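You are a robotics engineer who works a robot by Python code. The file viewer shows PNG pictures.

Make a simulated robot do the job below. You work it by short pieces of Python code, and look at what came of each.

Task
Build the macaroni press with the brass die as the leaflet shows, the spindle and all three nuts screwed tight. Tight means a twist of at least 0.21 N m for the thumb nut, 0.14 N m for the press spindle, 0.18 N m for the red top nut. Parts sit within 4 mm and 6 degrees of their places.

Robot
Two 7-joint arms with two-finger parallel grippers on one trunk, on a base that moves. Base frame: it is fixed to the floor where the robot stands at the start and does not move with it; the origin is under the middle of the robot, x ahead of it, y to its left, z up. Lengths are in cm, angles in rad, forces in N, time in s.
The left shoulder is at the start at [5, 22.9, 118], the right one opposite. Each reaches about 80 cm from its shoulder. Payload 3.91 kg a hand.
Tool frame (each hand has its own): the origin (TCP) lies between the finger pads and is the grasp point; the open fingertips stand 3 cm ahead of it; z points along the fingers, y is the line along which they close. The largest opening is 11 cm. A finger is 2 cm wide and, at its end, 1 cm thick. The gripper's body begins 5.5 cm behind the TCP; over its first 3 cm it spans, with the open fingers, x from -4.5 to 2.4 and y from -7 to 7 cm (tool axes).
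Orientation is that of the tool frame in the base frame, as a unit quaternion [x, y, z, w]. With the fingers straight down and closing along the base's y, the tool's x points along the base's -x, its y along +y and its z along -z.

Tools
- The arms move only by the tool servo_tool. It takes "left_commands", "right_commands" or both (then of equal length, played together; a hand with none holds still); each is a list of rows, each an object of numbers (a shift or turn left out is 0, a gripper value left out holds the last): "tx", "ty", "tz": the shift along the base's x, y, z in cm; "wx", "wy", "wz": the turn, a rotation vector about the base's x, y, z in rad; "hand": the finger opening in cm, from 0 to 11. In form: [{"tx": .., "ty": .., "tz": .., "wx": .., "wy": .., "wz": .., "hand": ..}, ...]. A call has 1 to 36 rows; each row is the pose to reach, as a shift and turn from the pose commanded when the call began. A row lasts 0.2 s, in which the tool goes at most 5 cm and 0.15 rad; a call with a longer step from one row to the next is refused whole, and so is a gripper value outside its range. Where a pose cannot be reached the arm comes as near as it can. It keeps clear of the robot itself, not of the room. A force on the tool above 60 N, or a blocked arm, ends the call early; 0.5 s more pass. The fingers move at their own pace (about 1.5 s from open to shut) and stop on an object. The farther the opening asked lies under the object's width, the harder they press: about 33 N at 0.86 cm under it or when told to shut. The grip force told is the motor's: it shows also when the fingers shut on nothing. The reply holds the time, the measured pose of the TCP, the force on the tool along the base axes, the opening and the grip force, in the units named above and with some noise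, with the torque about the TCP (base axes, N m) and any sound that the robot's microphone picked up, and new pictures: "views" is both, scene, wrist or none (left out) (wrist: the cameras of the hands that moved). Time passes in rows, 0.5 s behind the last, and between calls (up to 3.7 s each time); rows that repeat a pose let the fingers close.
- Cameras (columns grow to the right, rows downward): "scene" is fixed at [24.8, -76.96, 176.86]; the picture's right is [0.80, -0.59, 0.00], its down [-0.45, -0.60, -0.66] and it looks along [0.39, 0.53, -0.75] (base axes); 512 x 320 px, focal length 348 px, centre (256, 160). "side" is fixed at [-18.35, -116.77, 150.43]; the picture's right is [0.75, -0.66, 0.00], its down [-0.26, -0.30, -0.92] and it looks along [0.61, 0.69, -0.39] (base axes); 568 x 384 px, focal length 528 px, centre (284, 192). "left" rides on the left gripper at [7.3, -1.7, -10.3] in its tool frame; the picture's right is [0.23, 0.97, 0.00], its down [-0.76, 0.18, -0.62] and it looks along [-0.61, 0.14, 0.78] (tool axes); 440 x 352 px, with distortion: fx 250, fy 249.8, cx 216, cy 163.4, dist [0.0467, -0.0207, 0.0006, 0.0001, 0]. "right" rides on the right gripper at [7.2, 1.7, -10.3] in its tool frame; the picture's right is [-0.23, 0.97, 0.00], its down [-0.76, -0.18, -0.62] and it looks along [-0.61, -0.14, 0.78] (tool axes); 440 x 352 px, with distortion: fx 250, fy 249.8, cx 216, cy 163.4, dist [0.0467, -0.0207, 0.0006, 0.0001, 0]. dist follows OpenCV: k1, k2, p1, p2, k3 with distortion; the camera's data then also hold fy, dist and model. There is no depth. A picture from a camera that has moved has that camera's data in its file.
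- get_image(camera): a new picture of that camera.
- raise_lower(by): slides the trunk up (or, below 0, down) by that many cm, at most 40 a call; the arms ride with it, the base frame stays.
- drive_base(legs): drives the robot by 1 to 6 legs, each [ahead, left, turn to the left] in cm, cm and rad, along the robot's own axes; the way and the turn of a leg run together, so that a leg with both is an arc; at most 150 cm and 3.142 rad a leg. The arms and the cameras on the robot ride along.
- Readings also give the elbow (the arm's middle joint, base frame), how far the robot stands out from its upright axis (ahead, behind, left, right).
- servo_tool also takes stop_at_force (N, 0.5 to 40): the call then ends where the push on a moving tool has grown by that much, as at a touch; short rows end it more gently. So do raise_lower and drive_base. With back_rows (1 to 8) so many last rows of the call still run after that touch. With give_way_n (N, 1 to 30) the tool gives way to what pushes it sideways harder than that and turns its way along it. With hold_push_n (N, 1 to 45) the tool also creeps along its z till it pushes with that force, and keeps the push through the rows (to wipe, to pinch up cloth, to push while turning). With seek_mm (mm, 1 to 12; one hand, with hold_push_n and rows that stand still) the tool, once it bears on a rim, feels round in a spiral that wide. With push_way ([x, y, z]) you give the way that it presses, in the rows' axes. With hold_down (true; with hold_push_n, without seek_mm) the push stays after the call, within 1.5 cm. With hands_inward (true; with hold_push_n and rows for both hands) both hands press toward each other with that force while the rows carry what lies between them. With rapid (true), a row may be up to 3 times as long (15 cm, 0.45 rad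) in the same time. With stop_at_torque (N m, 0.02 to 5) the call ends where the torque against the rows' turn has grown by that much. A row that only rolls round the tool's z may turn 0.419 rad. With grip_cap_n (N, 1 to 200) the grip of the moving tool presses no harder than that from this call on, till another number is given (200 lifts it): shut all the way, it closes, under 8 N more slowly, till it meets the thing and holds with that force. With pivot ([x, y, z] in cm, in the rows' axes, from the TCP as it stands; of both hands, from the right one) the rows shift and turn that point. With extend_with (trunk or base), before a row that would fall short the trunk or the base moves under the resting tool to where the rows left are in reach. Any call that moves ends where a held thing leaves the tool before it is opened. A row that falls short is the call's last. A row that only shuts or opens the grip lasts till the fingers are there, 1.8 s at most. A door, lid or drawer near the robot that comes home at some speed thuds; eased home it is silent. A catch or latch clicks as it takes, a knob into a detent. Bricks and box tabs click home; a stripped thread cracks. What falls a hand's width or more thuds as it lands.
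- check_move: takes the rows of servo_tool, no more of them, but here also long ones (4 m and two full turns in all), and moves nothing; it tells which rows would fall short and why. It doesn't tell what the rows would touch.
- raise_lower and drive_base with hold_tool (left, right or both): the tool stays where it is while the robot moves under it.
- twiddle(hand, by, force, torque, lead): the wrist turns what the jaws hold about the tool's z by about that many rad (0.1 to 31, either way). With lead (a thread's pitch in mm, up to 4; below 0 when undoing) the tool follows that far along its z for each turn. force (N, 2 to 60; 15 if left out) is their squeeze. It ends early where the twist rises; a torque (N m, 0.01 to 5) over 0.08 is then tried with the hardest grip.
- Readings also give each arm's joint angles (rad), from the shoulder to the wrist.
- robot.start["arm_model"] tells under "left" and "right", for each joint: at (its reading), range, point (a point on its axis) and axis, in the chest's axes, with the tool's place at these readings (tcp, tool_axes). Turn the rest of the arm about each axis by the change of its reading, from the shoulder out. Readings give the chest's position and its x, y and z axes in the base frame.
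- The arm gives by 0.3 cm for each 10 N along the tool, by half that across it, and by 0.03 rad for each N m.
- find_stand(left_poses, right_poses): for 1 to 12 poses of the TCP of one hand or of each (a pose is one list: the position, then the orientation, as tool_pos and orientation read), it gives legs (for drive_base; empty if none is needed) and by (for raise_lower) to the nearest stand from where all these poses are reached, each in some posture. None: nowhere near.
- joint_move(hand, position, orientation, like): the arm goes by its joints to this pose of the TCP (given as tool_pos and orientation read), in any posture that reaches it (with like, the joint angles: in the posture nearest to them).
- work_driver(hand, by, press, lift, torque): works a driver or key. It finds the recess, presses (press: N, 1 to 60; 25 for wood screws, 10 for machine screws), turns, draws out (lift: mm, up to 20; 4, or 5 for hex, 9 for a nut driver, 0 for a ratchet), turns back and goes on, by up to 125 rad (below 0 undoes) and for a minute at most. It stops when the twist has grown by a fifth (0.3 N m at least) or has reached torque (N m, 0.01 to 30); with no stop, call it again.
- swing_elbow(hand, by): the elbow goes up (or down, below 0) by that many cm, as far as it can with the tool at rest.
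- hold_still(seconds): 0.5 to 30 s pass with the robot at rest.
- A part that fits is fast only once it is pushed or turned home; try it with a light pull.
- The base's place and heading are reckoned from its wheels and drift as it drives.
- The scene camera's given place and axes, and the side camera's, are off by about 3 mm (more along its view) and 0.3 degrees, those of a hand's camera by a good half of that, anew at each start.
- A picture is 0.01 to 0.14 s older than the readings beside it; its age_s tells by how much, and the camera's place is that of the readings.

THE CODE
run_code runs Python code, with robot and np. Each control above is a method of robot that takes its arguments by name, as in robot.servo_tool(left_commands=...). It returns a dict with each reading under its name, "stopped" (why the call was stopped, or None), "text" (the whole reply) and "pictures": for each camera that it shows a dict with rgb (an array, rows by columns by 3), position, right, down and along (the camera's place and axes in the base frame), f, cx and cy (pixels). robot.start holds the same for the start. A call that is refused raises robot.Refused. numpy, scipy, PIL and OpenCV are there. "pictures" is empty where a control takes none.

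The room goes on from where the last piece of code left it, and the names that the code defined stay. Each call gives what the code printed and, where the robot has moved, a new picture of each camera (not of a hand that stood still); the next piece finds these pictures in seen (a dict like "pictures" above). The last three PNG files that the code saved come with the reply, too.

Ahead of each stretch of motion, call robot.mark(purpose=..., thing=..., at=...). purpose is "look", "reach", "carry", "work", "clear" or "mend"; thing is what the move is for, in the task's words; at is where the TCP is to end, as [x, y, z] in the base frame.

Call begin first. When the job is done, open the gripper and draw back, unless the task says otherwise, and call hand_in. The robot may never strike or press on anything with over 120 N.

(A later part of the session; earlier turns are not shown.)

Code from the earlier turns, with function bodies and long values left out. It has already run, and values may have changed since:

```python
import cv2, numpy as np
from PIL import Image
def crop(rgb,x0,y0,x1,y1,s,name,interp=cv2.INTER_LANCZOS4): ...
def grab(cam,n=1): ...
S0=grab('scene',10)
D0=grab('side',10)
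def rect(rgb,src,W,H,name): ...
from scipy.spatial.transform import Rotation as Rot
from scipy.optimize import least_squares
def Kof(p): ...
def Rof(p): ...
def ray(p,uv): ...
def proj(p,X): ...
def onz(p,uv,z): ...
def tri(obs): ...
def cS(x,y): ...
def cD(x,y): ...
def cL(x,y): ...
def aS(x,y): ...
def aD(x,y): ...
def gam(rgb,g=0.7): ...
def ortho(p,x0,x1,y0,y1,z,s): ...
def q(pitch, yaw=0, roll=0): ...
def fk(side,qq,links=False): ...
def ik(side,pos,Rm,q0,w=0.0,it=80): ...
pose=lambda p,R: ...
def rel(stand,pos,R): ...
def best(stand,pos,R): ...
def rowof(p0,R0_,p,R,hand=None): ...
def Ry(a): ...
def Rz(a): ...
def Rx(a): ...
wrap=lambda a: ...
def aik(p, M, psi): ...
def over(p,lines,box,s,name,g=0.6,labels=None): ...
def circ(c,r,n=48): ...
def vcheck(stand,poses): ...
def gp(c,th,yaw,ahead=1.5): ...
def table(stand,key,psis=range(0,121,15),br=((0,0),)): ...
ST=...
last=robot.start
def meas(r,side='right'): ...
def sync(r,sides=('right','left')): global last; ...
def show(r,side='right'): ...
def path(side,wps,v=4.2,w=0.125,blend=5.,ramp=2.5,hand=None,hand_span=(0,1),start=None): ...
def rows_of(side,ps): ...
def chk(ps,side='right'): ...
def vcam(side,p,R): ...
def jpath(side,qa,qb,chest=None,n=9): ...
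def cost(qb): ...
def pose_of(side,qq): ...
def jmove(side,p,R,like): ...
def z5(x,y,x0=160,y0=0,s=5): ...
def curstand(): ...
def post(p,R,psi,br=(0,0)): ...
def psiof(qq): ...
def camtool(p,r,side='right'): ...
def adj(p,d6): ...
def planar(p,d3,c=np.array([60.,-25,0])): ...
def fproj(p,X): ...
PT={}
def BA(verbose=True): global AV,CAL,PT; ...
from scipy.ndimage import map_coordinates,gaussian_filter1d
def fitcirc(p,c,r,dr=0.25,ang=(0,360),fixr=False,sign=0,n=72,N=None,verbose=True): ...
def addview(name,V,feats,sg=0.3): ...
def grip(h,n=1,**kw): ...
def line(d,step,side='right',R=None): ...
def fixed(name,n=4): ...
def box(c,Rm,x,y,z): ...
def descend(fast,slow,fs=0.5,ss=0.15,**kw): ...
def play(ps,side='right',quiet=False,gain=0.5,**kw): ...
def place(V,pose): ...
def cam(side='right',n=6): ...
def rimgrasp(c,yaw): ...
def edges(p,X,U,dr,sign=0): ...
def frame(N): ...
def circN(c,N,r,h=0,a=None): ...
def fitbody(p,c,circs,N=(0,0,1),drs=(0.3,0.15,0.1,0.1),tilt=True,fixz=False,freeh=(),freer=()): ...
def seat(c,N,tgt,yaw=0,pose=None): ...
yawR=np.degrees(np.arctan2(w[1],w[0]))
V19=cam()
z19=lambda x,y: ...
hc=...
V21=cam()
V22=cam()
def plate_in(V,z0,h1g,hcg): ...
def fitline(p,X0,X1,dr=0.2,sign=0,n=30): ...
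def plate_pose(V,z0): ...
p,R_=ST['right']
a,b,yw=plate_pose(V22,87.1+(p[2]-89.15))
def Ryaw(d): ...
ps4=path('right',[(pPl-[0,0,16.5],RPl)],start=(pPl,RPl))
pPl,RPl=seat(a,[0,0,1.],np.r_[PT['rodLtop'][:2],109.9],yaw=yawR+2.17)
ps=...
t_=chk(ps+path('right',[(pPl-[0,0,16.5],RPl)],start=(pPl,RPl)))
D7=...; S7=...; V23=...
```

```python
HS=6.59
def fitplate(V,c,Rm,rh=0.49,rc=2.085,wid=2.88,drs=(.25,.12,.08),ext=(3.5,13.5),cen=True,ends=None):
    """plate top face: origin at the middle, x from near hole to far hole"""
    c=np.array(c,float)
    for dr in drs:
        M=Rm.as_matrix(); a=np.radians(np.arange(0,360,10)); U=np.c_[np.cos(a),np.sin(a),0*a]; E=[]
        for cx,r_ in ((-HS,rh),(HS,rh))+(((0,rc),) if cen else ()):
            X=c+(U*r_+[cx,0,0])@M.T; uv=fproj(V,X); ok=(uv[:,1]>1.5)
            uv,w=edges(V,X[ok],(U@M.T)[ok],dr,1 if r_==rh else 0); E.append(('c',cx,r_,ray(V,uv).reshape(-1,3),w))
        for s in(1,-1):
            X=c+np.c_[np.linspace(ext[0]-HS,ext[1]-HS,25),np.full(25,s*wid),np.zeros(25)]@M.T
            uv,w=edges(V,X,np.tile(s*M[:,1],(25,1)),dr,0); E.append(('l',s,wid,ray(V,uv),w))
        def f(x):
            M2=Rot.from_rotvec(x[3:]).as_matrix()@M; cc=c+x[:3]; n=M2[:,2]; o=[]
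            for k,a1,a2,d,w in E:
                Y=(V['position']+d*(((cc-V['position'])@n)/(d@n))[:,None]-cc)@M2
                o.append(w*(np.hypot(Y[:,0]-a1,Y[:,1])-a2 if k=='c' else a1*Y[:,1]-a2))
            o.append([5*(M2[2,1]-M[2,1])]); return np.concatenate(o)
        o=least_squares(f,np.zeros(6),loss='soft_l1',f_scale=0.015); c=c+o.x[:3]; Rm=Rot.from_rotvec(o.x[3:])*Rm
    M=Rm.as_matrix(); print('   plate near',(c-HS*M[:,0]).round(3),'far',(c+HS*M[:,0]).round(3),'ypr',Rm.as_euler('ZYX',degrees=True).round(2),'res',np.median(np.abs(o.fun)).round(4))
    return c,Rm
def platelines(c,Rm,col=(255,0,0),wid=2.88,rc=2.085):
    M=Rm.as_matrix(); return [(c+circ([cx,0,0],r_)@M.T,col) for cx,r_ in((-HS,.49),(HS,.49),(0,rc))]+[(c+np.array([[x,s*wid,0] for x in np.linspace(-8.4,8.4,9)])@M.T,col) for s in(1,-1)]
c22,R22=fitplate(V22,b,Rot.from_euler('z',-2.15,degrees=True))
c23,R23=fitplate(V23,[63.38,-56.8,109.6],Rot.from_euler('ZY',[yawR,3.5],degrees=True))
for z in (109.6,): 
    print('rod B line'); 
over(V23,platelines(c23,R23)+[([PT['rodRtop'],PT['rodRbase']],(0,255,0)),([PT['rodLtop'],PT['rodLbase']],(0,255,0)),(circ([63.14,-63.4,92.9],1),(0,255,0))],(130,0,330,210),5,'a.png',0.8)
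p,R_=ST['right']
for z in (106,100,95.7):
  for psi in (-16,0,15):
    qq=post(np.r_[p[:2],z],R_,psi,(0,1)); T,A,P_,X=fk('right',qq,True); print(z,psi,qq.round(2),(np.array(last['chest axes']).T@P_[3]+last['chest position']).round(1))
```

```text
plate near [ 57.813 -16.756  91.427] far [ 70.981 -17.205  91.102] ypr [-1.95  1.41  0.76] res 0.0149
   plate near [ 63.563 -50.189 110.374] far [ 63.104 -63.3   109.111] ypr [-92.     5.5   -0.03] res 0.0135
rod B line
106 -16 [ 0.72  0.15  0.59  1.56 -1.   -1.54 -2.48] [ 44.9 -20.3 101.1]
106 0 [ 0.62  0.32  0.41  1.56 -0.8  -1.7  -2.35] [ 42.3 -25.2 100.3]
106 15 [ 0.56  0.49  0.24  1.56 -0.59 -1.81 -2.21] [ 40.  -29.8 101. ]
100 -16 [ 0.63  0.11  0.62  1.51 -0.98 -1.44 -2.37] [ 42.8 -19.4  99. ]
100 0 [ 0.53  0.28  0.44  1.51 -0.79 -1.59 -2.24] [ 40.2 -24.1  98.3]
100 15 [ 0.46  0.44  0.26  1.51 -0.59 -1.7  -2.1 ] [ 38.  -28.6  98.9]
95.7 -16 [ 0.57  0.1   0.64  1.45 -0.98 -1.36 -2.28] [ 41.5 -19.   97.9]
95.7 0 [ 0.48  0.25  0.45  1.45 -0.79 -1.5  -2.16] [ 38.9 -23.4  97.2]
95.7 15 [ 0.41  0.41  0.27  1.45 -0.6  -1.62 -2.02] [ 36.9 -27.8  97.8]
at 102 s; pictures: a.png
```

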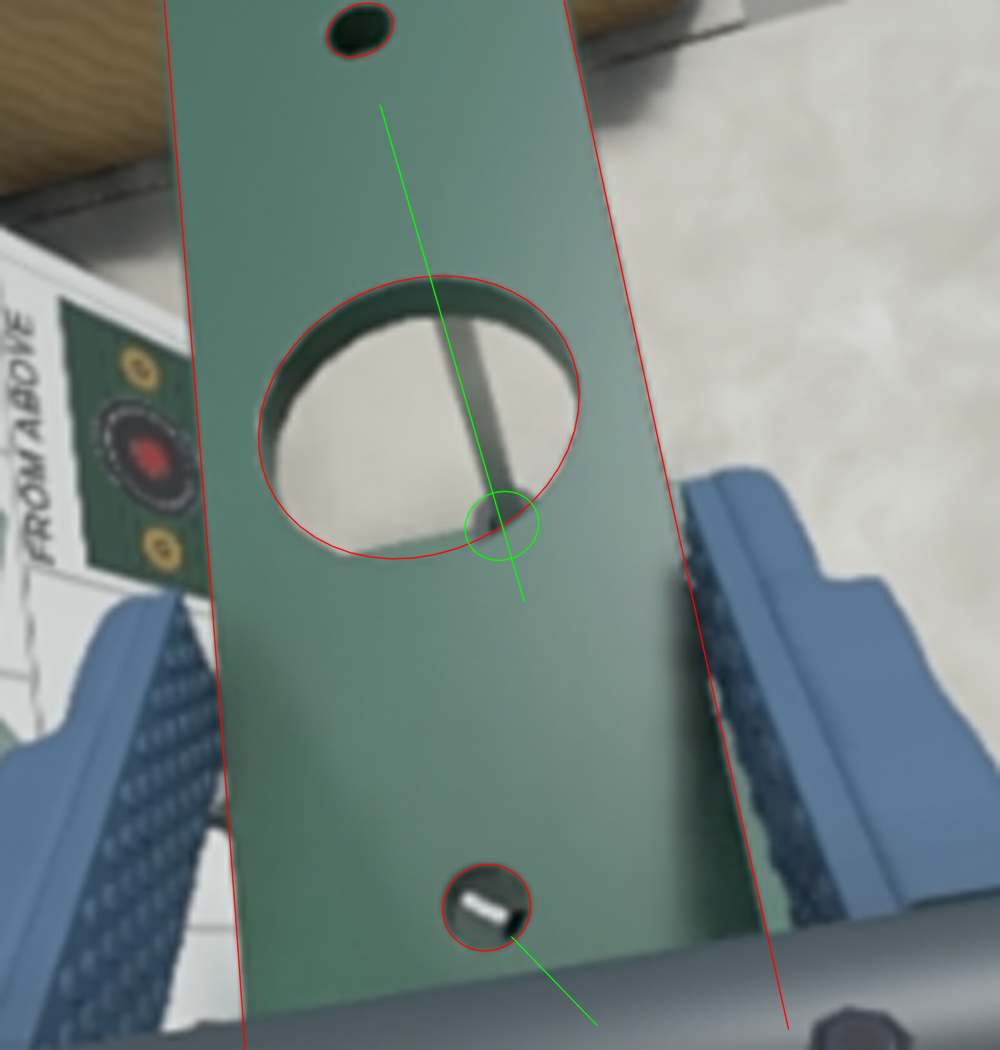

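```python
def shift(A,B,box):
    x0,y0,x1,y1=box; a=cv2.cvtColor(A['rgb'][y0:y1,x0:x1],cv2.COLOR_RGB2GRAY).astype(np.float32); b=cv2.cvtColor(B['rgb'][y0:y1,x0:x1],cv2.COLOR_RGB2GRAY).astype(np.float32)
    W=np.eye(2,3,dtype=np.float32); cc,W=cv2.findTransformECC(a,b,W,cv2.MOTION_TRANSLATION,(3,100,1e-6),None,1); return W[:,2].round(2),round(cc,3)
for bx in((326,264,346,282),(386,302,408,318),(420,283,438,299),(470,290,490,310)): print('side',shift(D0,D7,bx))
for bx in((283,250,297,266),(326,306,344,320),(360,280,374,294),(396,302,412,316)): print('scene',shift(S0,S7,bx))
for rc_,wd in((2.085,2.88),(2.06,2.88),(2.07,2.86),(2.1,2.9),(2.05,2.85)):
    print(rc_,wd); fitplate(V19,hc,Rot.from_euler('z',-2.15,degrees=True),rc=rc_,wid=wd,ext=(0,14.5)); fitplate(V21,hc,Rot.from_euler('z',-2.15,degrees=True),rc=rc_,wid=wd); fitplate(V23,c23,R23,rc=rc_,wid=wd)
over(V23,[(circ(PT['rodLtop']+[-.18,0,0],0.3),(255,0,0)),(circ(PT['rodLtop']+[-.18,0,-.2],0.4),(255,0,0))],(210,165,246,201),25,'a.png',0.6)
```

```text
side (array([-0.01, -0.  ], dtype=float32), 0.999)
side (array([-0.03, -0.04], dtype=float32), 0.995)
side (array([-0.04, -0.04], dtype=float32), 0.994)
side (array([ 0.03, -0.03], dtype=float32), 0.998)
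scene (array([ 0.01, -0.01], dtype=float32), 0.999)
scene (array([-0.02, -0.01], dtype=float32), 0.998)
scene (array([-0.02, -0.03], dtype=float32), 0.997)
scene (array([ 0.  , -0.01], dtype=float32), 0.999)
2.085 2.88
   plate near [ 57.774 -16.763  87.718] far [ 70.938 -17.219  87.24 ] ypr [-1.98  2.08  0.48] res 0.016
   plate near [ 57.888 -16.746  87.417] far [ 71.057 -17.217  87.193] ypr [-2.05  0.97  0.94] res 0.015
   plate near [ 63.563 -50.189 110.375] far [ 63.104 -63.3   109.112] ypr [-92.     5.5   -0.09] res 0.0133
2.06 2.88
   plate near [ 57.766 -16.765  87.761] far [ 70.928 -17.219  87.254] ypr [-1.97  2.21  0.38] res 0.0149
   plate near [ 57.871 -16.754  87.469] far [ 71.04  -17.226  87.21 ] ypr [-2.05  1.13  0.93] res 0.0133
   plate near [ 63.556 -50.18  110.42 ] far [ 63.104 -63.288 109.124] ypr [-91.98   5.65  -0.01] res 0.0116
2.07 2.86
   plate near [ 57.743 -16.775  87.87 ] far [ 70.903 -17.22   87.285] ypr [-1.94  2.54  0.64] res 0.0171
   plate near [ 57.864 -16.758  87.503] far [ 71.033 -17.215  87.215] ypr [-1.99  1.25  1.38] res 0.0163
   plate near [ 63.547 -50.162 110.506] far [ 63.1   -63.263 109.146] ypr [-91.95   5.92  -0.  ] res 0.0163
2.1 2.9
   plate near [ 57.805 -16.752  87.577] far [ 70.971 -17.216  87.197] ypr [-2.02  1.66  0.36] res 0.0122
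   plate near [ 57.911 -16.737  87.348] far [ 71.081 -17.223  87.168] ypr [-2.11  0.78  0.56] res 0.0149
   plate near [ 63.576 -50.215 110.256] far [ 63.108 -63.334 109.08 ] ypr [-92.04   5.12  -0.15] res 0.0107
2.05 2.85
   plate near [ 57.722 -16.782  87.974] far [ 70.879 -17.222  87.317] ypr [-1.91  2.86  0.62] res 0.0182
   plate near [ 57.842 -16.771  87.599] far [ 71.01  -17.221  87.235] ypr [-1.96  1.58  1.57] res 0.0165
   plate near [ 63.535 -50.143 110.598] far [ 63.097 -63.238 109.169] ypr [-91.91   6.23   0.07] res 0.0159
at 102 s; pictures: a.png
```

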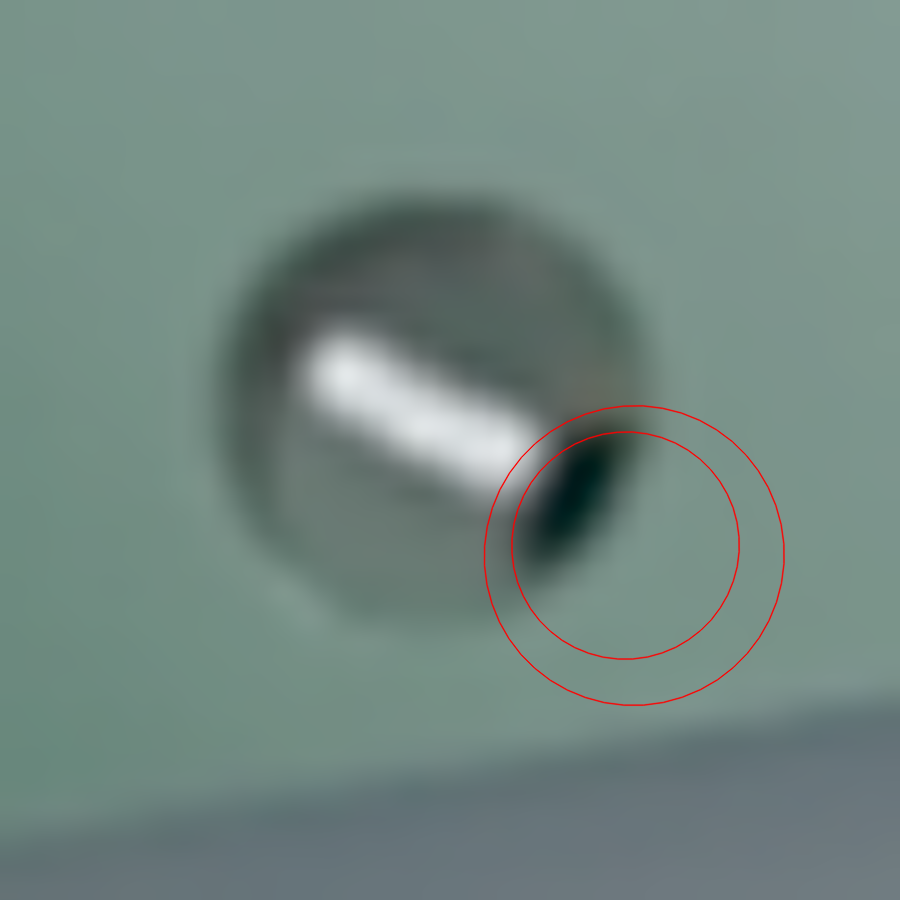

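```python
PD=dict(rc=2.12,wid=2.94)
fitplate(V21,hc,Rot.from_euler('z',-2.15,degrees=True),**PD)
c23,R23=fitplate(V23,c23,R23,**PD)
def rodside(V,xy,z0,z1,n=12,half=0.9):
    """sideways offset of an upright rod from xy, across the line of sight"""
    d=np.r_[np.array(xy)-V['position'][:2],0]; d/=np.linalg.norm(d); nrm=np.cross([0,0,1.],d); out=[]
    t=np.linspace(-half,half,91)
    for z in np.linspace(z0,z1,n):
        uv=fproj(V,np.r_[xy,z]+t[:,None]*nrm); v=map_coordinates(V['rgb'].astype(float).sum(2),[uv[:,1],uv[:,0]],order=3); g=gaussian_filter1d(v,2,order=1)
        out.append(((t[g.argmin()]+t[g.argmax()])/2,t[g.argmax()]-t[g.argmin()]))
    return np.median(out,0),nrm
print(rodside(V23,PT['rodRtop'][:2],95,100.5))
A_,B_=np.array([63.45,-50.22]),np.array([62.94,-63.40])
def plate_to(c,Rm,A_,B_,z,pitch=0):
    u=B_-A_; Rt_=Rot.from_euler('ZY',[np.degrees(np.arctan2(u[1],u[0])),pitch],degrees=True); Q=Rt_*Rm.inv(); p,R_=ST['right']
    return np.r_[(A_+B_)/2,z]+Q.apply(p-c),Q*R_,Rt_
pt_,Rt_,Rpl=plate_to(c23,R23,A_,B_,107.6+0.8+0.45,0.5); print(pt_,ST['right'][0])
```

```text
plate near [ 57.968 -16.712  87.152] far [ 71.138 -17.225  87.109] ypr [-2.23  0.19  0.09] res 0.0132
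   plate near [ 63.599 -50.265 110.042] far [ 63.117 -63.396 109.023] ypr [-92.1    4.43  -0.37] res 0.0113
(array([-0.21,  0.74]), array([ 0.998,  0.069, -0.   ]))
[ 63.369 -51.344 110.872] [ 63.528 -51.516 111.925]
at 102 s; pictures: none, as the robot has not moved
```

```python
r=play(path('right',[(pt_,Rt_)],v=1.0,w=0.04),gain=0); V24=cam(n=8)
c24,R24=fitplate(V24,np.r_[(A_+B_)/2,108.85],Rpl,**PD); print(rodside(V24,B_,95,100))
over(V24,[(circ(np.r_[A_,107.6],0.3),(255,0,0)),(circ(np.r_[A_,107.4],0.4),(255,0,0))],(210,165,246,201),25,'a.png',0.6)
over(V24,platelines(c24,R24,**PD)+[([np.r_[B_,107.6],np.r_[B_,88]],(0,255,0))],(130,0,330,210),5,'b.png',0.8)
```

```text
err [ 0.051  0.094 -0.072] [0.001 0.004 0.004]
t=103.3 stop=None pos=[ 63.42 -51.25 110.8 ] z=[-0.024 -0.827 -0.561] F=[-0.3, 0.4, -1.2] T=[0.09, 0.0, -0.02] gap=5.83 grip=33.5
   q=[0.768, 0.173, 0.529, 1.604, -1.037, -1.576, -2.531] elbow=[46.29, -20.98, 102.31]
    {"right joints allow a turn about the tool's z of": [5.585, -1.396], 'stops so far': 1}
   plate near [ 63.441 -50.252 108.87 ] far [ 62.944 -63.423 108.772] ypr [-92.16   0.42  -0.04] res 0.0121
(array([0.05, 0.75]), array([ 0.998,  0.065, -0.   ]))
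at 103 s; pictures: scene, right, side, a.png, b.png
```

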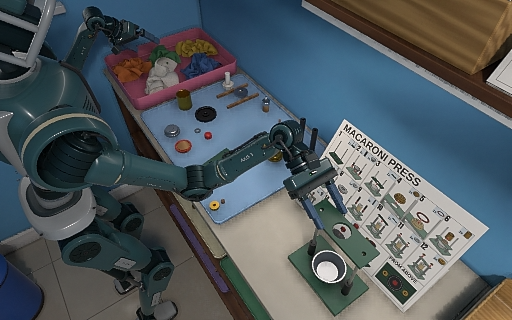

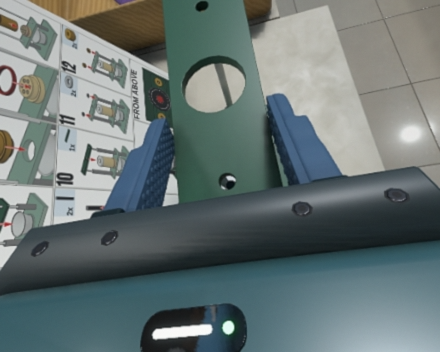

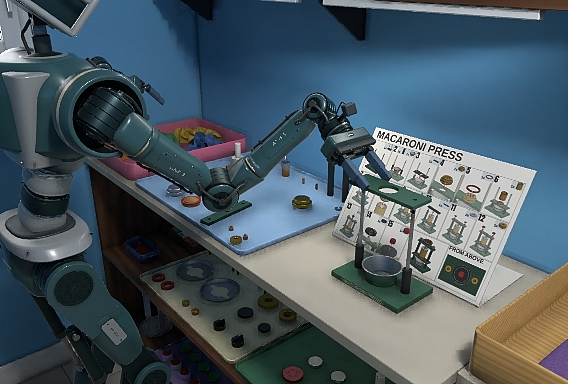

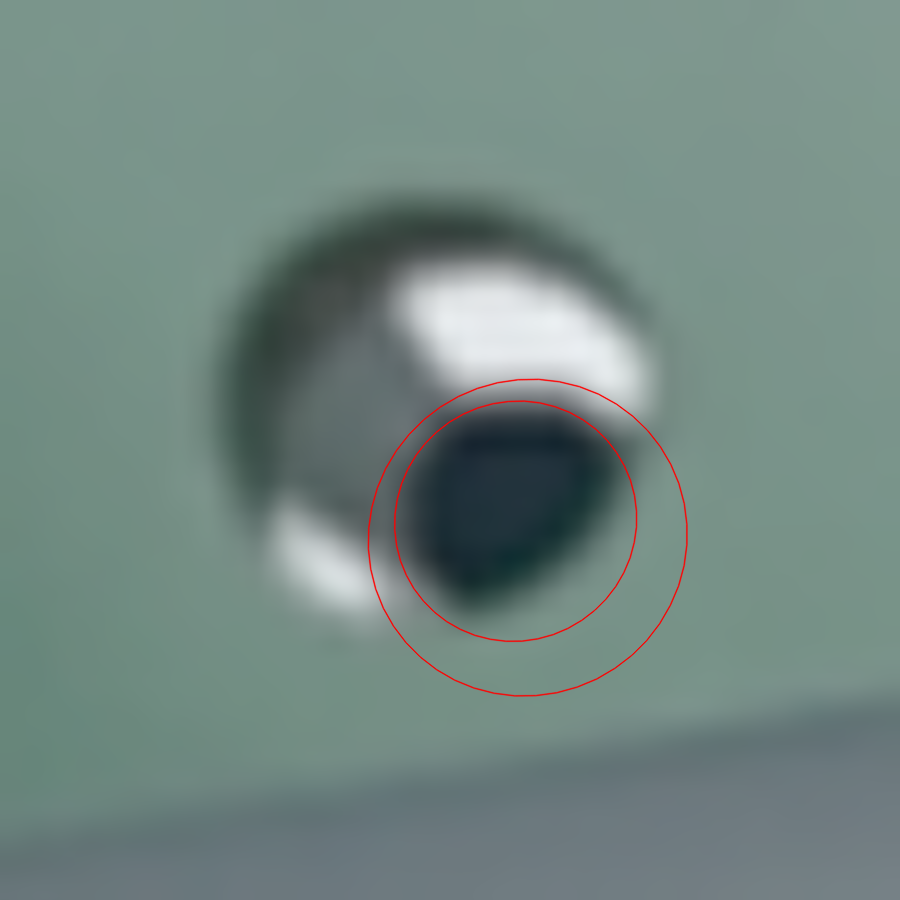

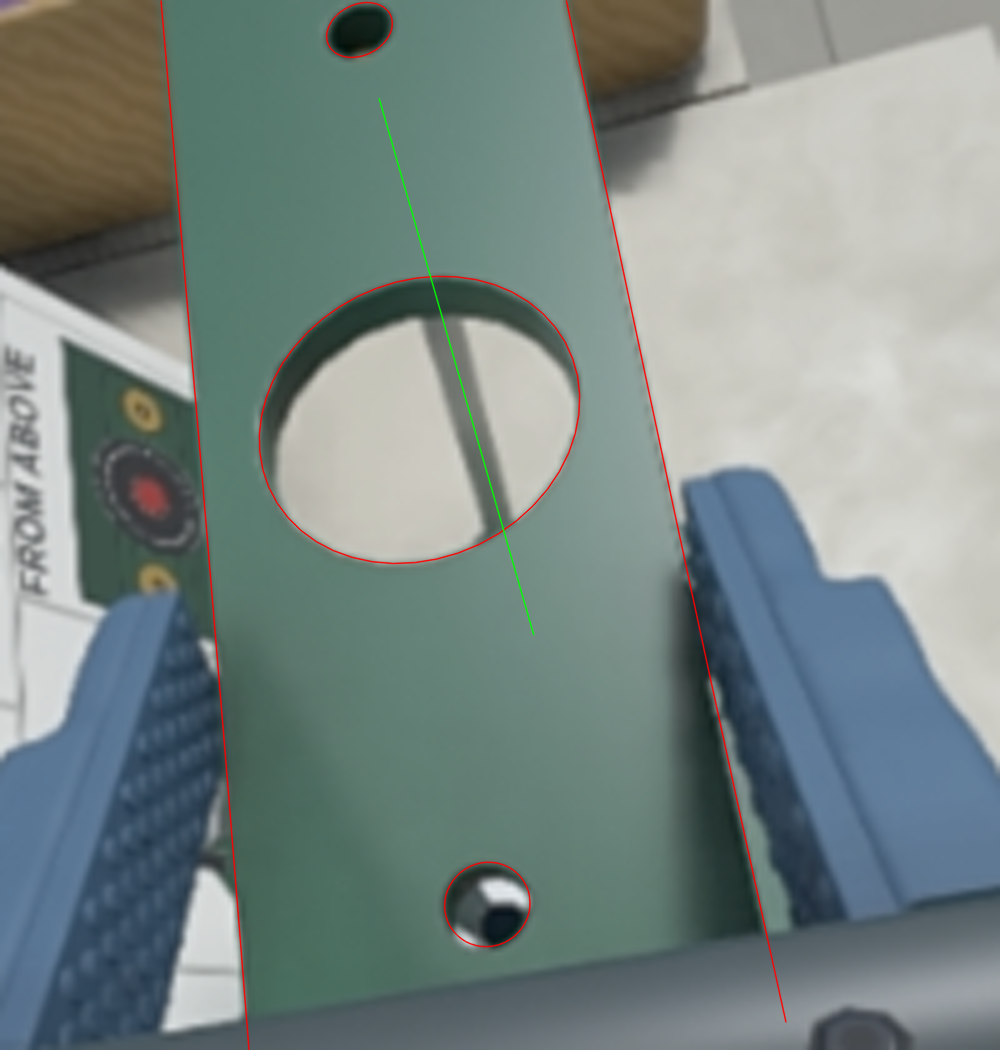

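```python
r=descend(0,2.0,ss=0.2,stop_at_force=3.5,gain=0); V25=cam()
p,R_=ST['right']
c25,R25=fitplate(V25,np.r_[(A_+B_)/2,p[2]-2.05],Rpl,**PD)
crop(gam(V25['rgb'],0.8),130,0,330,210,5,'a.png')
```

```text
err [ 0.061  0.074 -0.132] [0.002 0.005 0.003]
t=105.8 stop=None pos=[ 63.43 -51.27 108.74] z=[-0.025 -0.826 -0.563] F=[-0.2, 0.5, -0.5] T=[0.12, -0.02, 0.03] gap=5.83 grip=32.7
   q=[0.726, 0.161, 0.541, 1.6, -1.026, -1.55, -2.494] elbow=[44.99, -20.4, 101.15]
    {"right joints allow a turn about the tool's z of": [5.585, -1.571], 'stops so far': 1}
   plate near [ 63.427 -50.203 107.026] far [ 62.96  -63.372 106.761] ypr [-92.03   1.15   0.1 ] res 0.0132
at 106 s; pictures: scene, right, side, a.png
```

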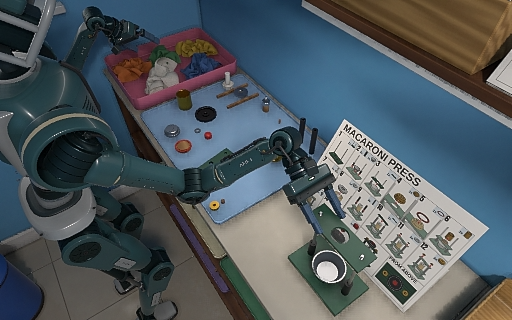

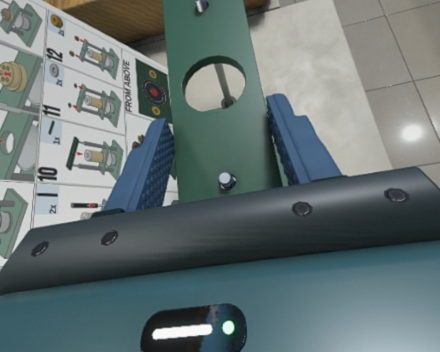

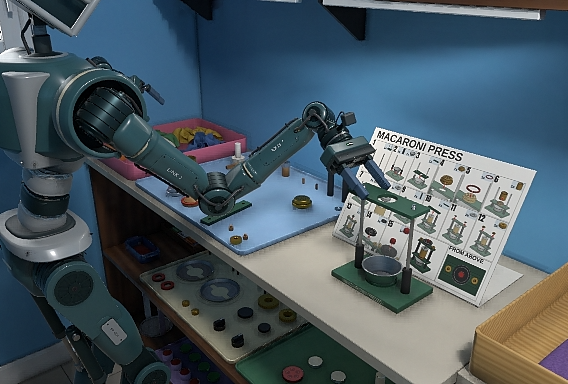

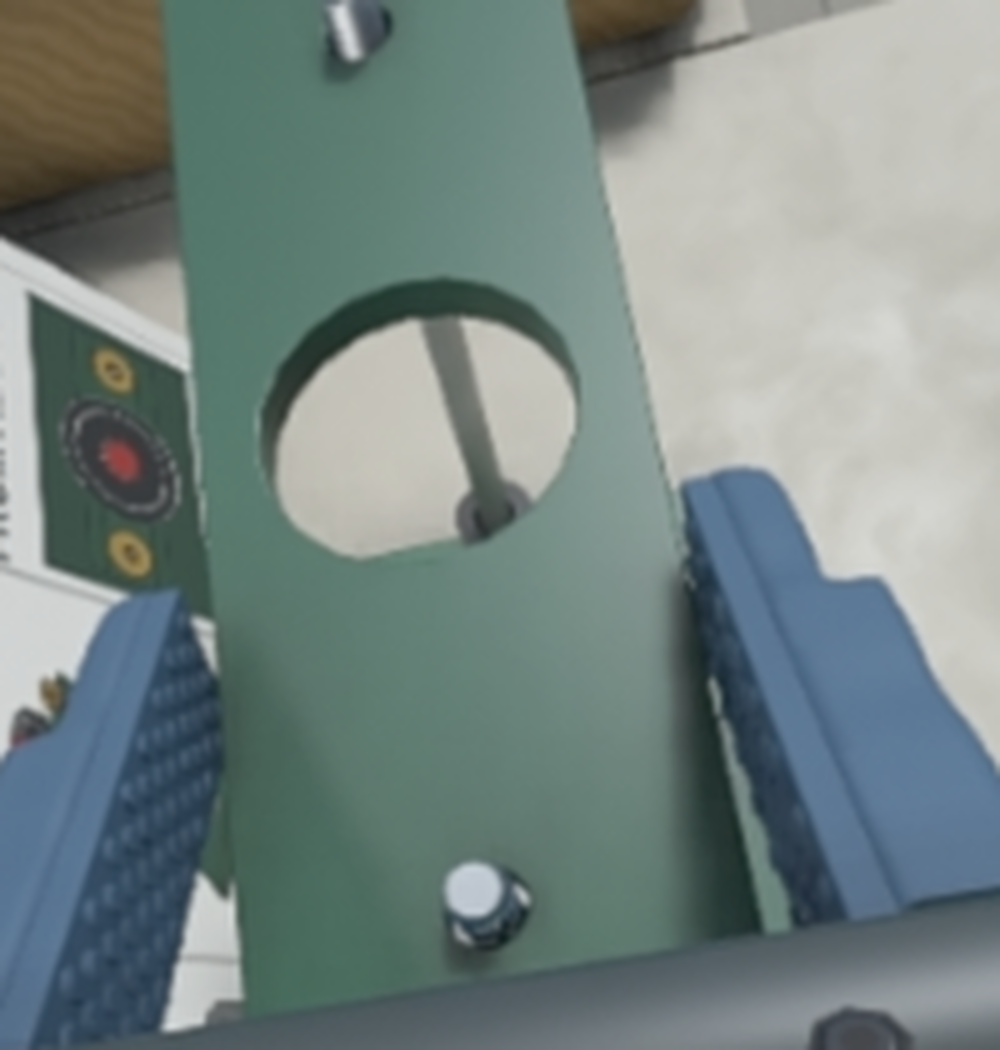

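```python
r=descend(12.4,0,stop_at_force=7,give_way_n=2.5)
if r['stopped'] is None: r=descend(0,1.5,stop_at_force=4.5)
V26=cam(); p,R_=ST['right']; c26,R26=fitplate(V26,np.r_[(A_+B_)/2,p[2]-2.05],Rpl,**PD)
```

```text
t=111.2 stop=None pos=[ 63.38 -51.29  96.26] z=[-0.025 -0.827 -0.562] F=[0.3, 0.6, -2.2] T=[0.12, -0.02, 0.05] gap=5.83 grip=32.6
   q=[0.525, 0.113, 0.585, 1.473, -0.991, -1.363, -2.231] elbow=[40.37, -19.22, 97.45]
    {"right joints allow a turn about the tool's z of": [5.411, -1.745], 'stops so far': 1}
t=113.4 stop=stopped in row 8 (right hand): the force on the tool changed by as much as was asked; the commanded pose now lies on the row's line, as far along as the tool got pos=[ 63.49 -51.33  95.66] z=[-0.026 -0.833 -0.553] F=[-0.1, -0.3, 0.3] T=[-0.03, 0.01, -0.01] gap=5.83 grip=33.1
   q=[0.515, 0.115, 0.578, 1.454, -1.0, -1.346, -2.201] elbow=[40.13, -19.38, 96.93]
    {"right joints allow a turn about the tool's z of": [5.411, -1.745], 'stops so far': 1, 'stopped in row 8 (right hand)': "the force on the tool changed by as much as was asked; the commanded pose now lies on the row's line, as far along as the tool got"}
   plate near [ 63.573 -50.295  93.567] far [ 63.086 -63.466  93.654] ypr [-92.12  -0.38   0.01] res 0.0105
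at 113 s; pictures: scene, right, side
```

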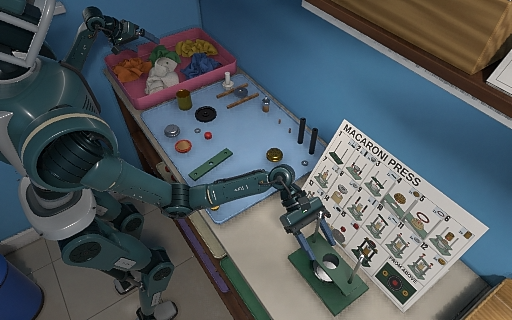

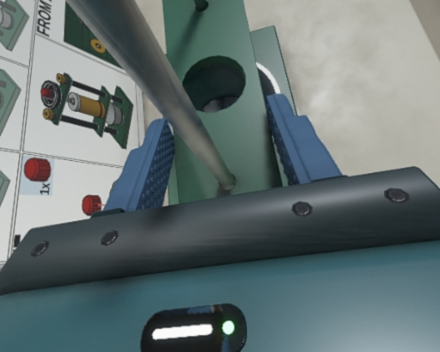

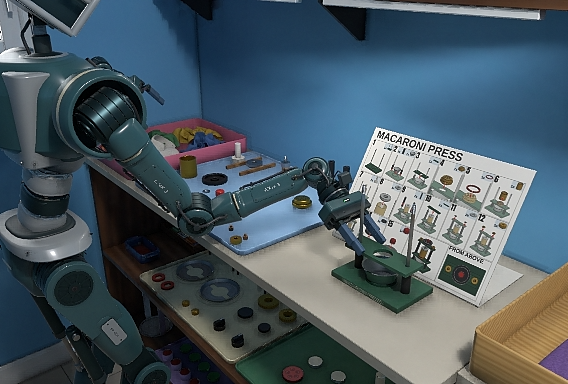

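```python
A1=AV['V1']; d0=PT['die']; print(d0)
fitcirc(A1,[d0[0],d0[1],88.97],2.0,dr=0.25,ang=(-110,120)); fitcirc(A1,[d0[0],d0[1],87.9],2.6,dr=0.25,ang=(-110,120))
L=[(circ([d0[0],d0[1],z],r_),col) for z,r_,col in((88.97,2.0,(255,0,0)),(87.95,2.0,(255,0,0)),(87.95,2.55,(0,255,0)),(87.15,2.55,(0,255,0)),(86.35,2.0,(0,0,255)))]
ims=[over(AV['V13'],L,(265,120,325,186),8,None,0.7)[:480],over(AV['V19'],L,(150,0,220,60),8,None,0.7),over(AV['D'],L,(286,186,318,216),16,None,0.7)]
ims2=[over(AV['V13'],[],(265,120,325,186),8,None,0.7)[:480],over(AV['V19'],[],(150,0,220,60),8,None,0.7),over(AV['D'],[],(286,186,318,216),16,None,0.7)]
Image.fromarray(np.vstack([np.hstack(ims),np.hstack(ims2)])).save('a.png')
crop(gam(V23['rgb'],0.9),0,30,110,200,7,'b.png')
over(A1,L,(235,140,305,200),12,'c.png',0.9)
```

```text
[ 78.153 -15.779  88.973]
   circle [ 78.14  -15.732  88.97 ] r 2.194 res 0.009 n 46
   circle [ 78.249 -15.851  87.9  ] r 2.352 res 0.023 n 46
at 113 s; pictures: a.png, b.png, c.png
```

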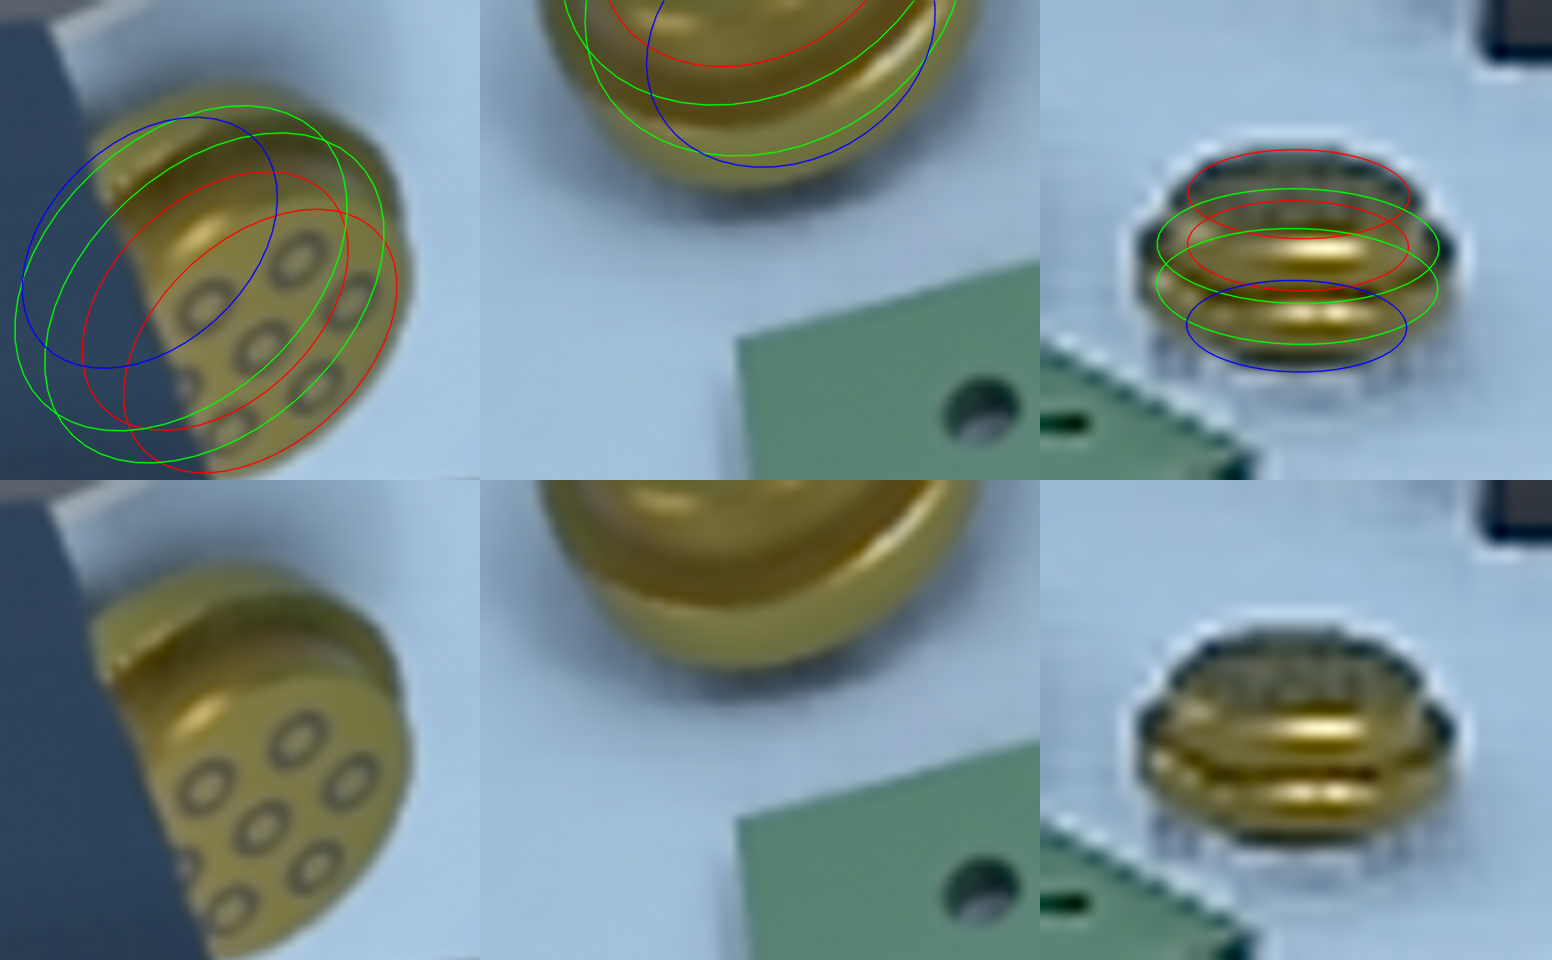

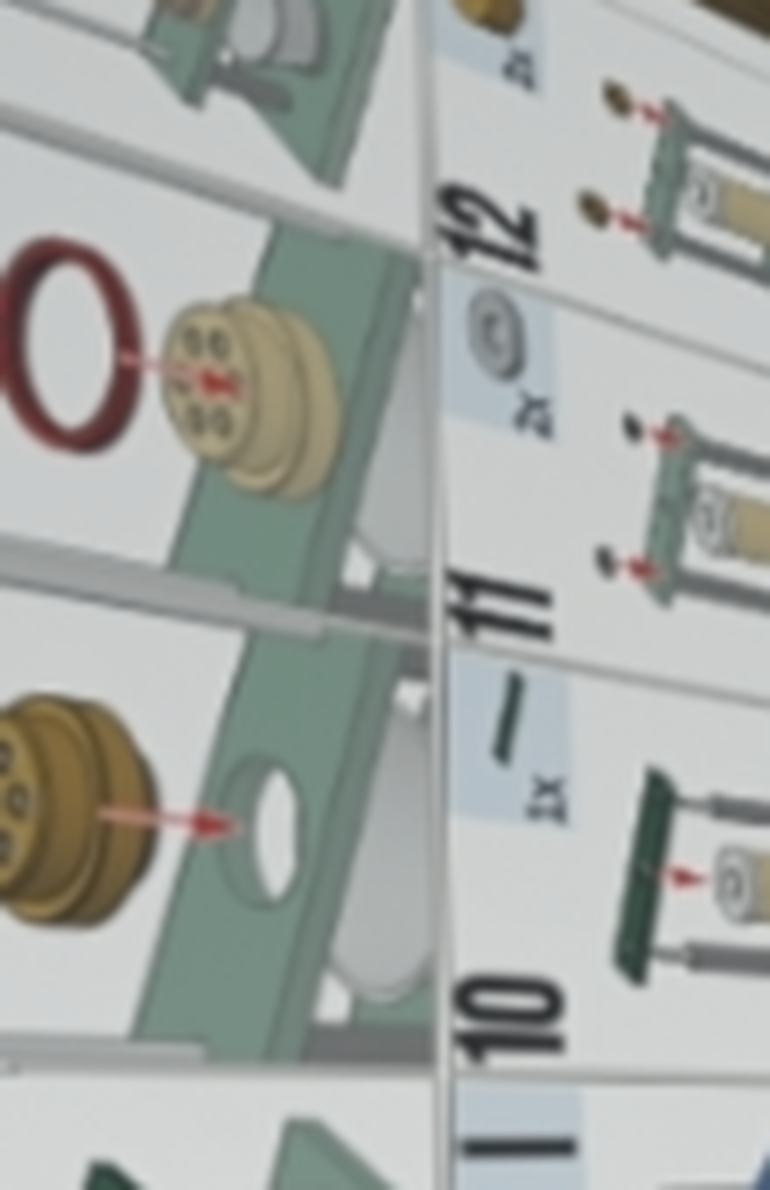

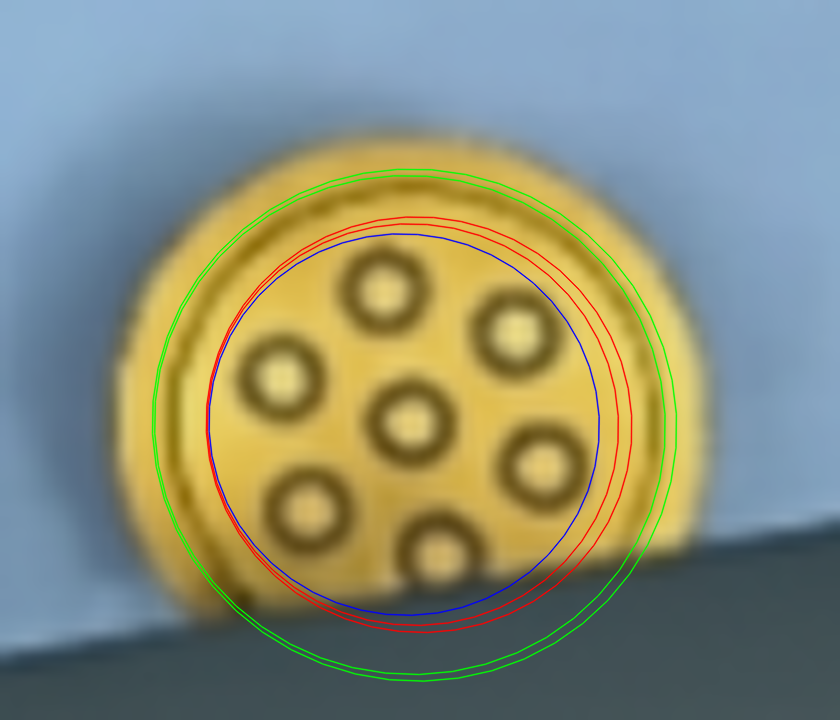

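```python
def cornergrasp(c,zlow,th,yaw,extra=0):
    """TCP such that the pads' lowest corner is at height zlow, level with the axis through c"""
    R=q(th,yaw,180); M=R.as_matrix(); h=Ryaw(yaw).apply([1,0,0]); return np.r_[c[0],c[1],zlow]-M@[-1,0,3.05]+extra*h,R
robot.mark(purpose='clear',thing='die plate on the spacers',at=[63.5,-45,99])
r=grip(7.4)
p,R_=ST['right']; zt=R_.as_matrix()[:,2]
gD,RD=cornergrasp([78.15,-15.78],87.15,40,5); preD=gD+[-2.5,-0.2,6]
ps=path('right',[(p-8*zt,R_),([68,-30,101],q(46,-50,180)),(preD,RD)],blend=[3,8])
ps2=path('right',[(gD,RD)],start=(preD,RD))
pD,RDp=cornergrasp([63.3,-56.8],93.8,40,-8)
ps3=path('right',[(gD+[0,0,7],RD),([58,-35,101],q(40,0,180)),(pD+[-7,0,3.5],RDp),(pD+[0,0,2],RDp),(pD,RDp)],start=(gD,RD))
t_=chk(ps+ps2+ps3); print(len(ps),t_)
robot.mark(purpose='reach',thing='brass die',at=list(gD))
if t_.startswith('every'):
    r=play(ps); V27=cam(); print(psiof(r['right_joint angles']))
    crop(gam(V27['rgb'],0.8),0,0,440,220,3.4,'a.png')
```

```text
t=113.9 stop=None pos=[ 63.48 -51.34  95.66] z=[-0.024 -0.83  -0.557] F=[0.1, 0.1, 0.6] T=[0.02, -0.02, 0.01] gap=7.48 grip=0.1
   q=[0.517, 0.113, 0.583, 1.457, -0.993, -1.347, -2.204] elbow=[40.41, -19.36, 97.12]
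    {"right joints allow a turn about the tool's z of": [5.411, -1.745], 'stops so far': 1}
18 right hand would fall short: row 18, 19, 20 (row 18: joint 1, 7 at its end (1 is at the shoulder); short by 5.7 cm and 0.017 rad; another posture of the arm reaches the last pose; with extend_with the robot looks for a place from which the rows are in reach)
at 114 s; pictures: scene, right, side
```

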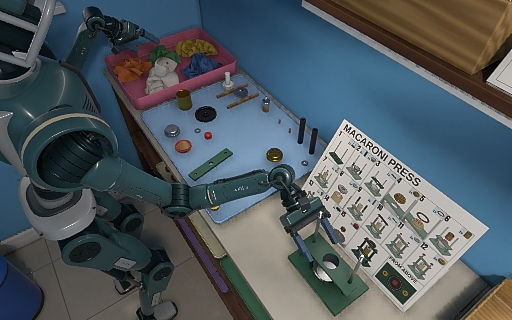

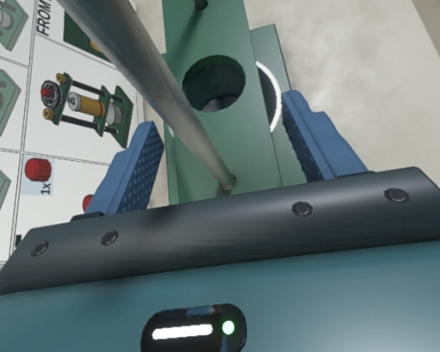

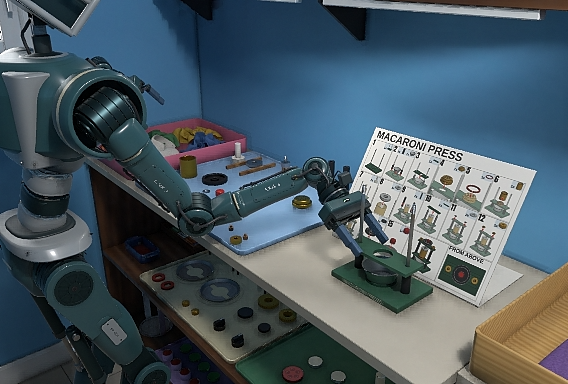

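```python
pr_=p-8*zt
qa=post(pr_,R_,-10,(0,1)); print(qa.round(2))
for psi in (40,65):
    qb=post(preD+[-2,0,2],RD,psi); print(psi,qb.round(2)); jpath('right',qa,qb,n=7)
# servo variants that pass the straight wrist
for nm_,mid in {'a':[([62,-30,102],q(70,-40,180)),([66,-20,102],q(80,-5,180))],'b':[([60,-28,100],q(60,-40,180)),([66,-16,98],q(70,20,180))],'c':[([66,-30,102],q(50,-50,180))],'d':[([60,-30,101],q(30,-50,180))]}.items():
  for yw in (5,25):
    gD,RD=cornergrasp([78.15,-15.78],87.15,40,yw); preD=gD+Ryaw(yw).apply([-2.5,0,6])
    wp=[(pr_,R_)]+mid+[(preD,RD),(gD,RD),(gD+[0,0,7],RD),([58,-35,101],q(40,0,180)),(pD+[-7,0,3.5],RDp),(pD,RDp)]
    print(nm_,yw,robot.check_move(right_commands=[rowof(p,R_,a,b) for a,b in wp])['text'][:130])
```

```text
[ 0.51  0.04  0.43  1.63 -1.05 -1.55 -2.24]
40 [ 0.45  0.58 -0.38  1.92 -2.69  1.43  0.45]
  tcp [ 64. -45. 100.] z [-0.03 -0.83 -0.55] x [-0.03 -0.55  0.83] wrist [ 64. -29. 111.] elbow [ 40. -17.  97.]
  tcp [ 69. -46. 115.] z [ 0.26 -0.96  0.09] x [-0.44 -0.03  0.9 ] wrist [ 64. -27. 113.] elbow [ 40. -20.  97.]
  tcp [ 74. -37. 126.] z [ 0.54 -0.59  0.6 ] x [-0.71  0.07  0.7 ] wrist [ 64. -25. 114.] elbow [ 40. -22.  97.]
  tcp [ 78. -23. 128.] z [0.75 0.01 0.66] x [-0.65 -0.08  0.75] wrist [ 64. -23. 115.] elbow [ 39. -24.  98.]
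  tcp [ 79. -13. 120.] z [0.86 0.45 0.25] x [-0.25 -0.06  0.97] wrist [ 63. -21. 115.] elbow [ 38. -27.  98.]
  tcp [ 77. -10. 108.] z [ 0.82  0.45 -0.35] x [0.33 0.12 0.94] wrist [ 62. -19. 114.] elbow [ 38. -29.  99.]
  tcp [ 72. -16.  98.] z [ 0.64  0.06 -0.77] x [0.76 0.07 0.64] wrist [ 60. -17. 113.] elbow [ 37. -31. 100.]
65 [ 0.71  0.87 -0.82  1.92 -2.52  1.24  0.77]
  tcp [ 64. -45. 100.] z [-0.03 -0.83 -0.55] x [-0.03 -0.55  0.83] wrist [ 64. -29. 111.] elbow [ 40. -17.  97.]
  tcp [ 70. -44. 118.] z [ 0.28 -0.95  0.14] x [-0.52 -0.03  0.86] wrist [ 65. -26. 115.] elbow [ 41. -21.  98.]
  tcp [ 75. -33. 131.] z [ 0.53 -0.51  0.68] x [-0.8  -0.02  0.6 ] wrist [ 65. -23. 118.] elbow [ 41. -25.  99.]
  tcp [ 77. -18. 132.] z [0.68 0.16 0.72] x [-0.68 -0.23  0.7 ] wrist [ 65. -21. 119.] elbow [ 41. -28. 101.]
  tcp [ 78.  -7. 123.] z [0.76 0.6  0.25] x [-0.21 -0.14  0.97] wrist [ 64. -18. 118.] elbow [ 41. -32. 103.]
  tcp [ 76.  -7. 109.] z [ 0.75  0.54 -0.37] x [0.37 0.12 0.92] wrist [ 62. -17. 116.] elbow [ 40. -35. 105.]
  tcp [ 72. -16.  98.] z [ 0.64  0.06 -0.77] x [0.76 0.07 0.64] wrist [ 60. -17. 113.] elbow [ 39. -38. 108.]
a 5 every row is in reach
a 25 every row is in reach
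b 5 every row is in reach
b 25 every row is in reach
c 5 right hand would fall short: row 7, 8 (row 7: joint 1, 7 at its end (1 is at the shoulder); short by 9.8 cm and 0.052 rad; another
c 25 every row is in reach
d 5 every row is in reach
d 25 every row is in reach
at 114 s; pictures: scene, side
```

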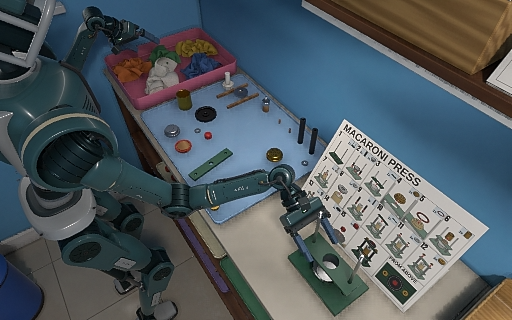

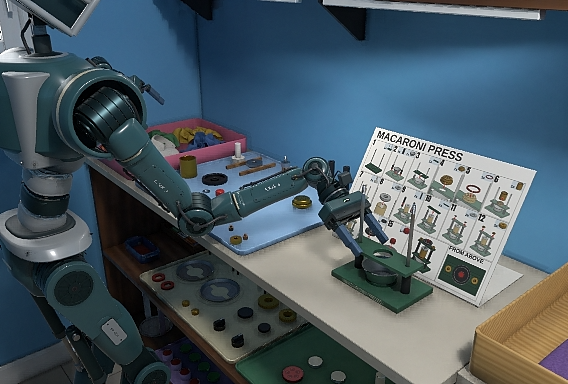

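```python
def chk2(ps,tail):
    p0_,R0_=ST['right']; n=35-len(tail); st=max(1,int(np.ceil(len(ps)/n))); sel=ps[::-1][::st][::-1]
    return robot.check_move(right_commands=[rowof(p0_,R0_,a,b) for a,b,_ in sel]+[rowof(p0_,R0_,a,b) for a,b in tail])['text'][:150]
opts={}
for nm_,mid in {'b':[([61,-28,100],q(60,-40,180)),([67,-17,98],q(66,15,180))],'e':[([64,-26,100],q(58,-30,180))],'c':[([66,-30,102],q(50,-50,180))]}.items():
  for yw in (12,25):
    gD,RD=cornergrasp([78.15,-15.78],87.15,40,yw); preD=gD+Ryaw(yw).apply([-2.5,0,6])
    ps=path('right',[(pr_,R_)]+mid+[(preD,RD)],blend=[3,8,8]); opts[nm_,yw]=(ps,gD,RD,preD)
    print(nm_,yw,len(ps),chk2(ps,[(gD,RD),(gD+[0,0,7],RD),([66,-26,99],q(40,yw/2,180)),([58,-35,101],q(40,0,180)),(pD+[-7,0,3.5],RDp),(pD,RDp)]))
```

```text
b 12 23 every row is in reach
b 25 24 every row is in reach
e 12 20 every row is in reach
e 25 21 every row is in reach
c 12 19 every row is in reach
c 25 21 every row is in reach
at 114 s; pictures: scene, side
```

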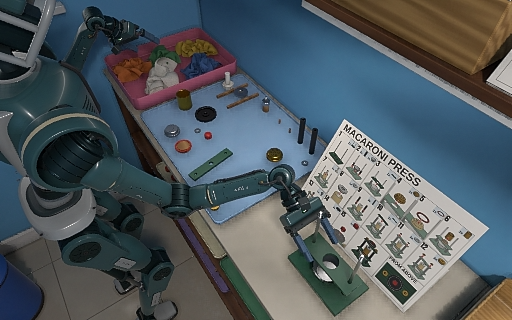

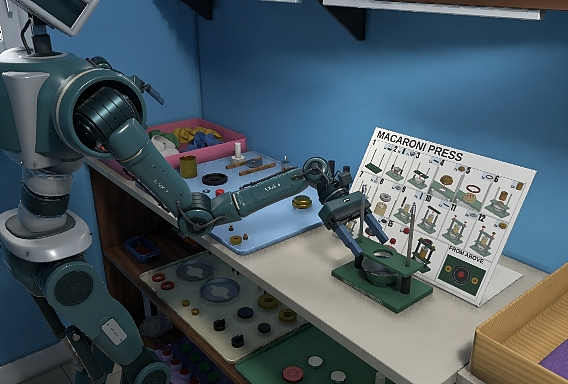

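```python
ps,gD,RD,preD=opts['e',12]
robot.mark(purpose='reach',thing='brass die',at=list(gD))
r=play(ps); V27=cam(); print(psiof(r['right_joint angles']))
crop(gam(V27['rgb'],0.8),0,0,440,220,3.4,'a.png')
```

```text
err [-0.156 -0.082 -0.139] [-0.     0.007 -0.   ]
t=118.8 stop=None pos=[ 74.38 -16.63  95.99] z=[ 0.623  0.133 -0.77 ] F=[-0.1, 0.0, -0.7] T=[-0.02, 0.02, 0.03] gap=7.48 grip=0.1
   q=[0.499, 0.661, -0.468, 1.792, 0.599, -1.257, -2.787] elbow=[37.58, -33.2, 102.03]
    {"right joints allow a turn about the tool's z of": [3.665, -0.524], 'stops so far': 1}
46.98112547004557
at 119 s; pictures: scene, right, side, a.png
```

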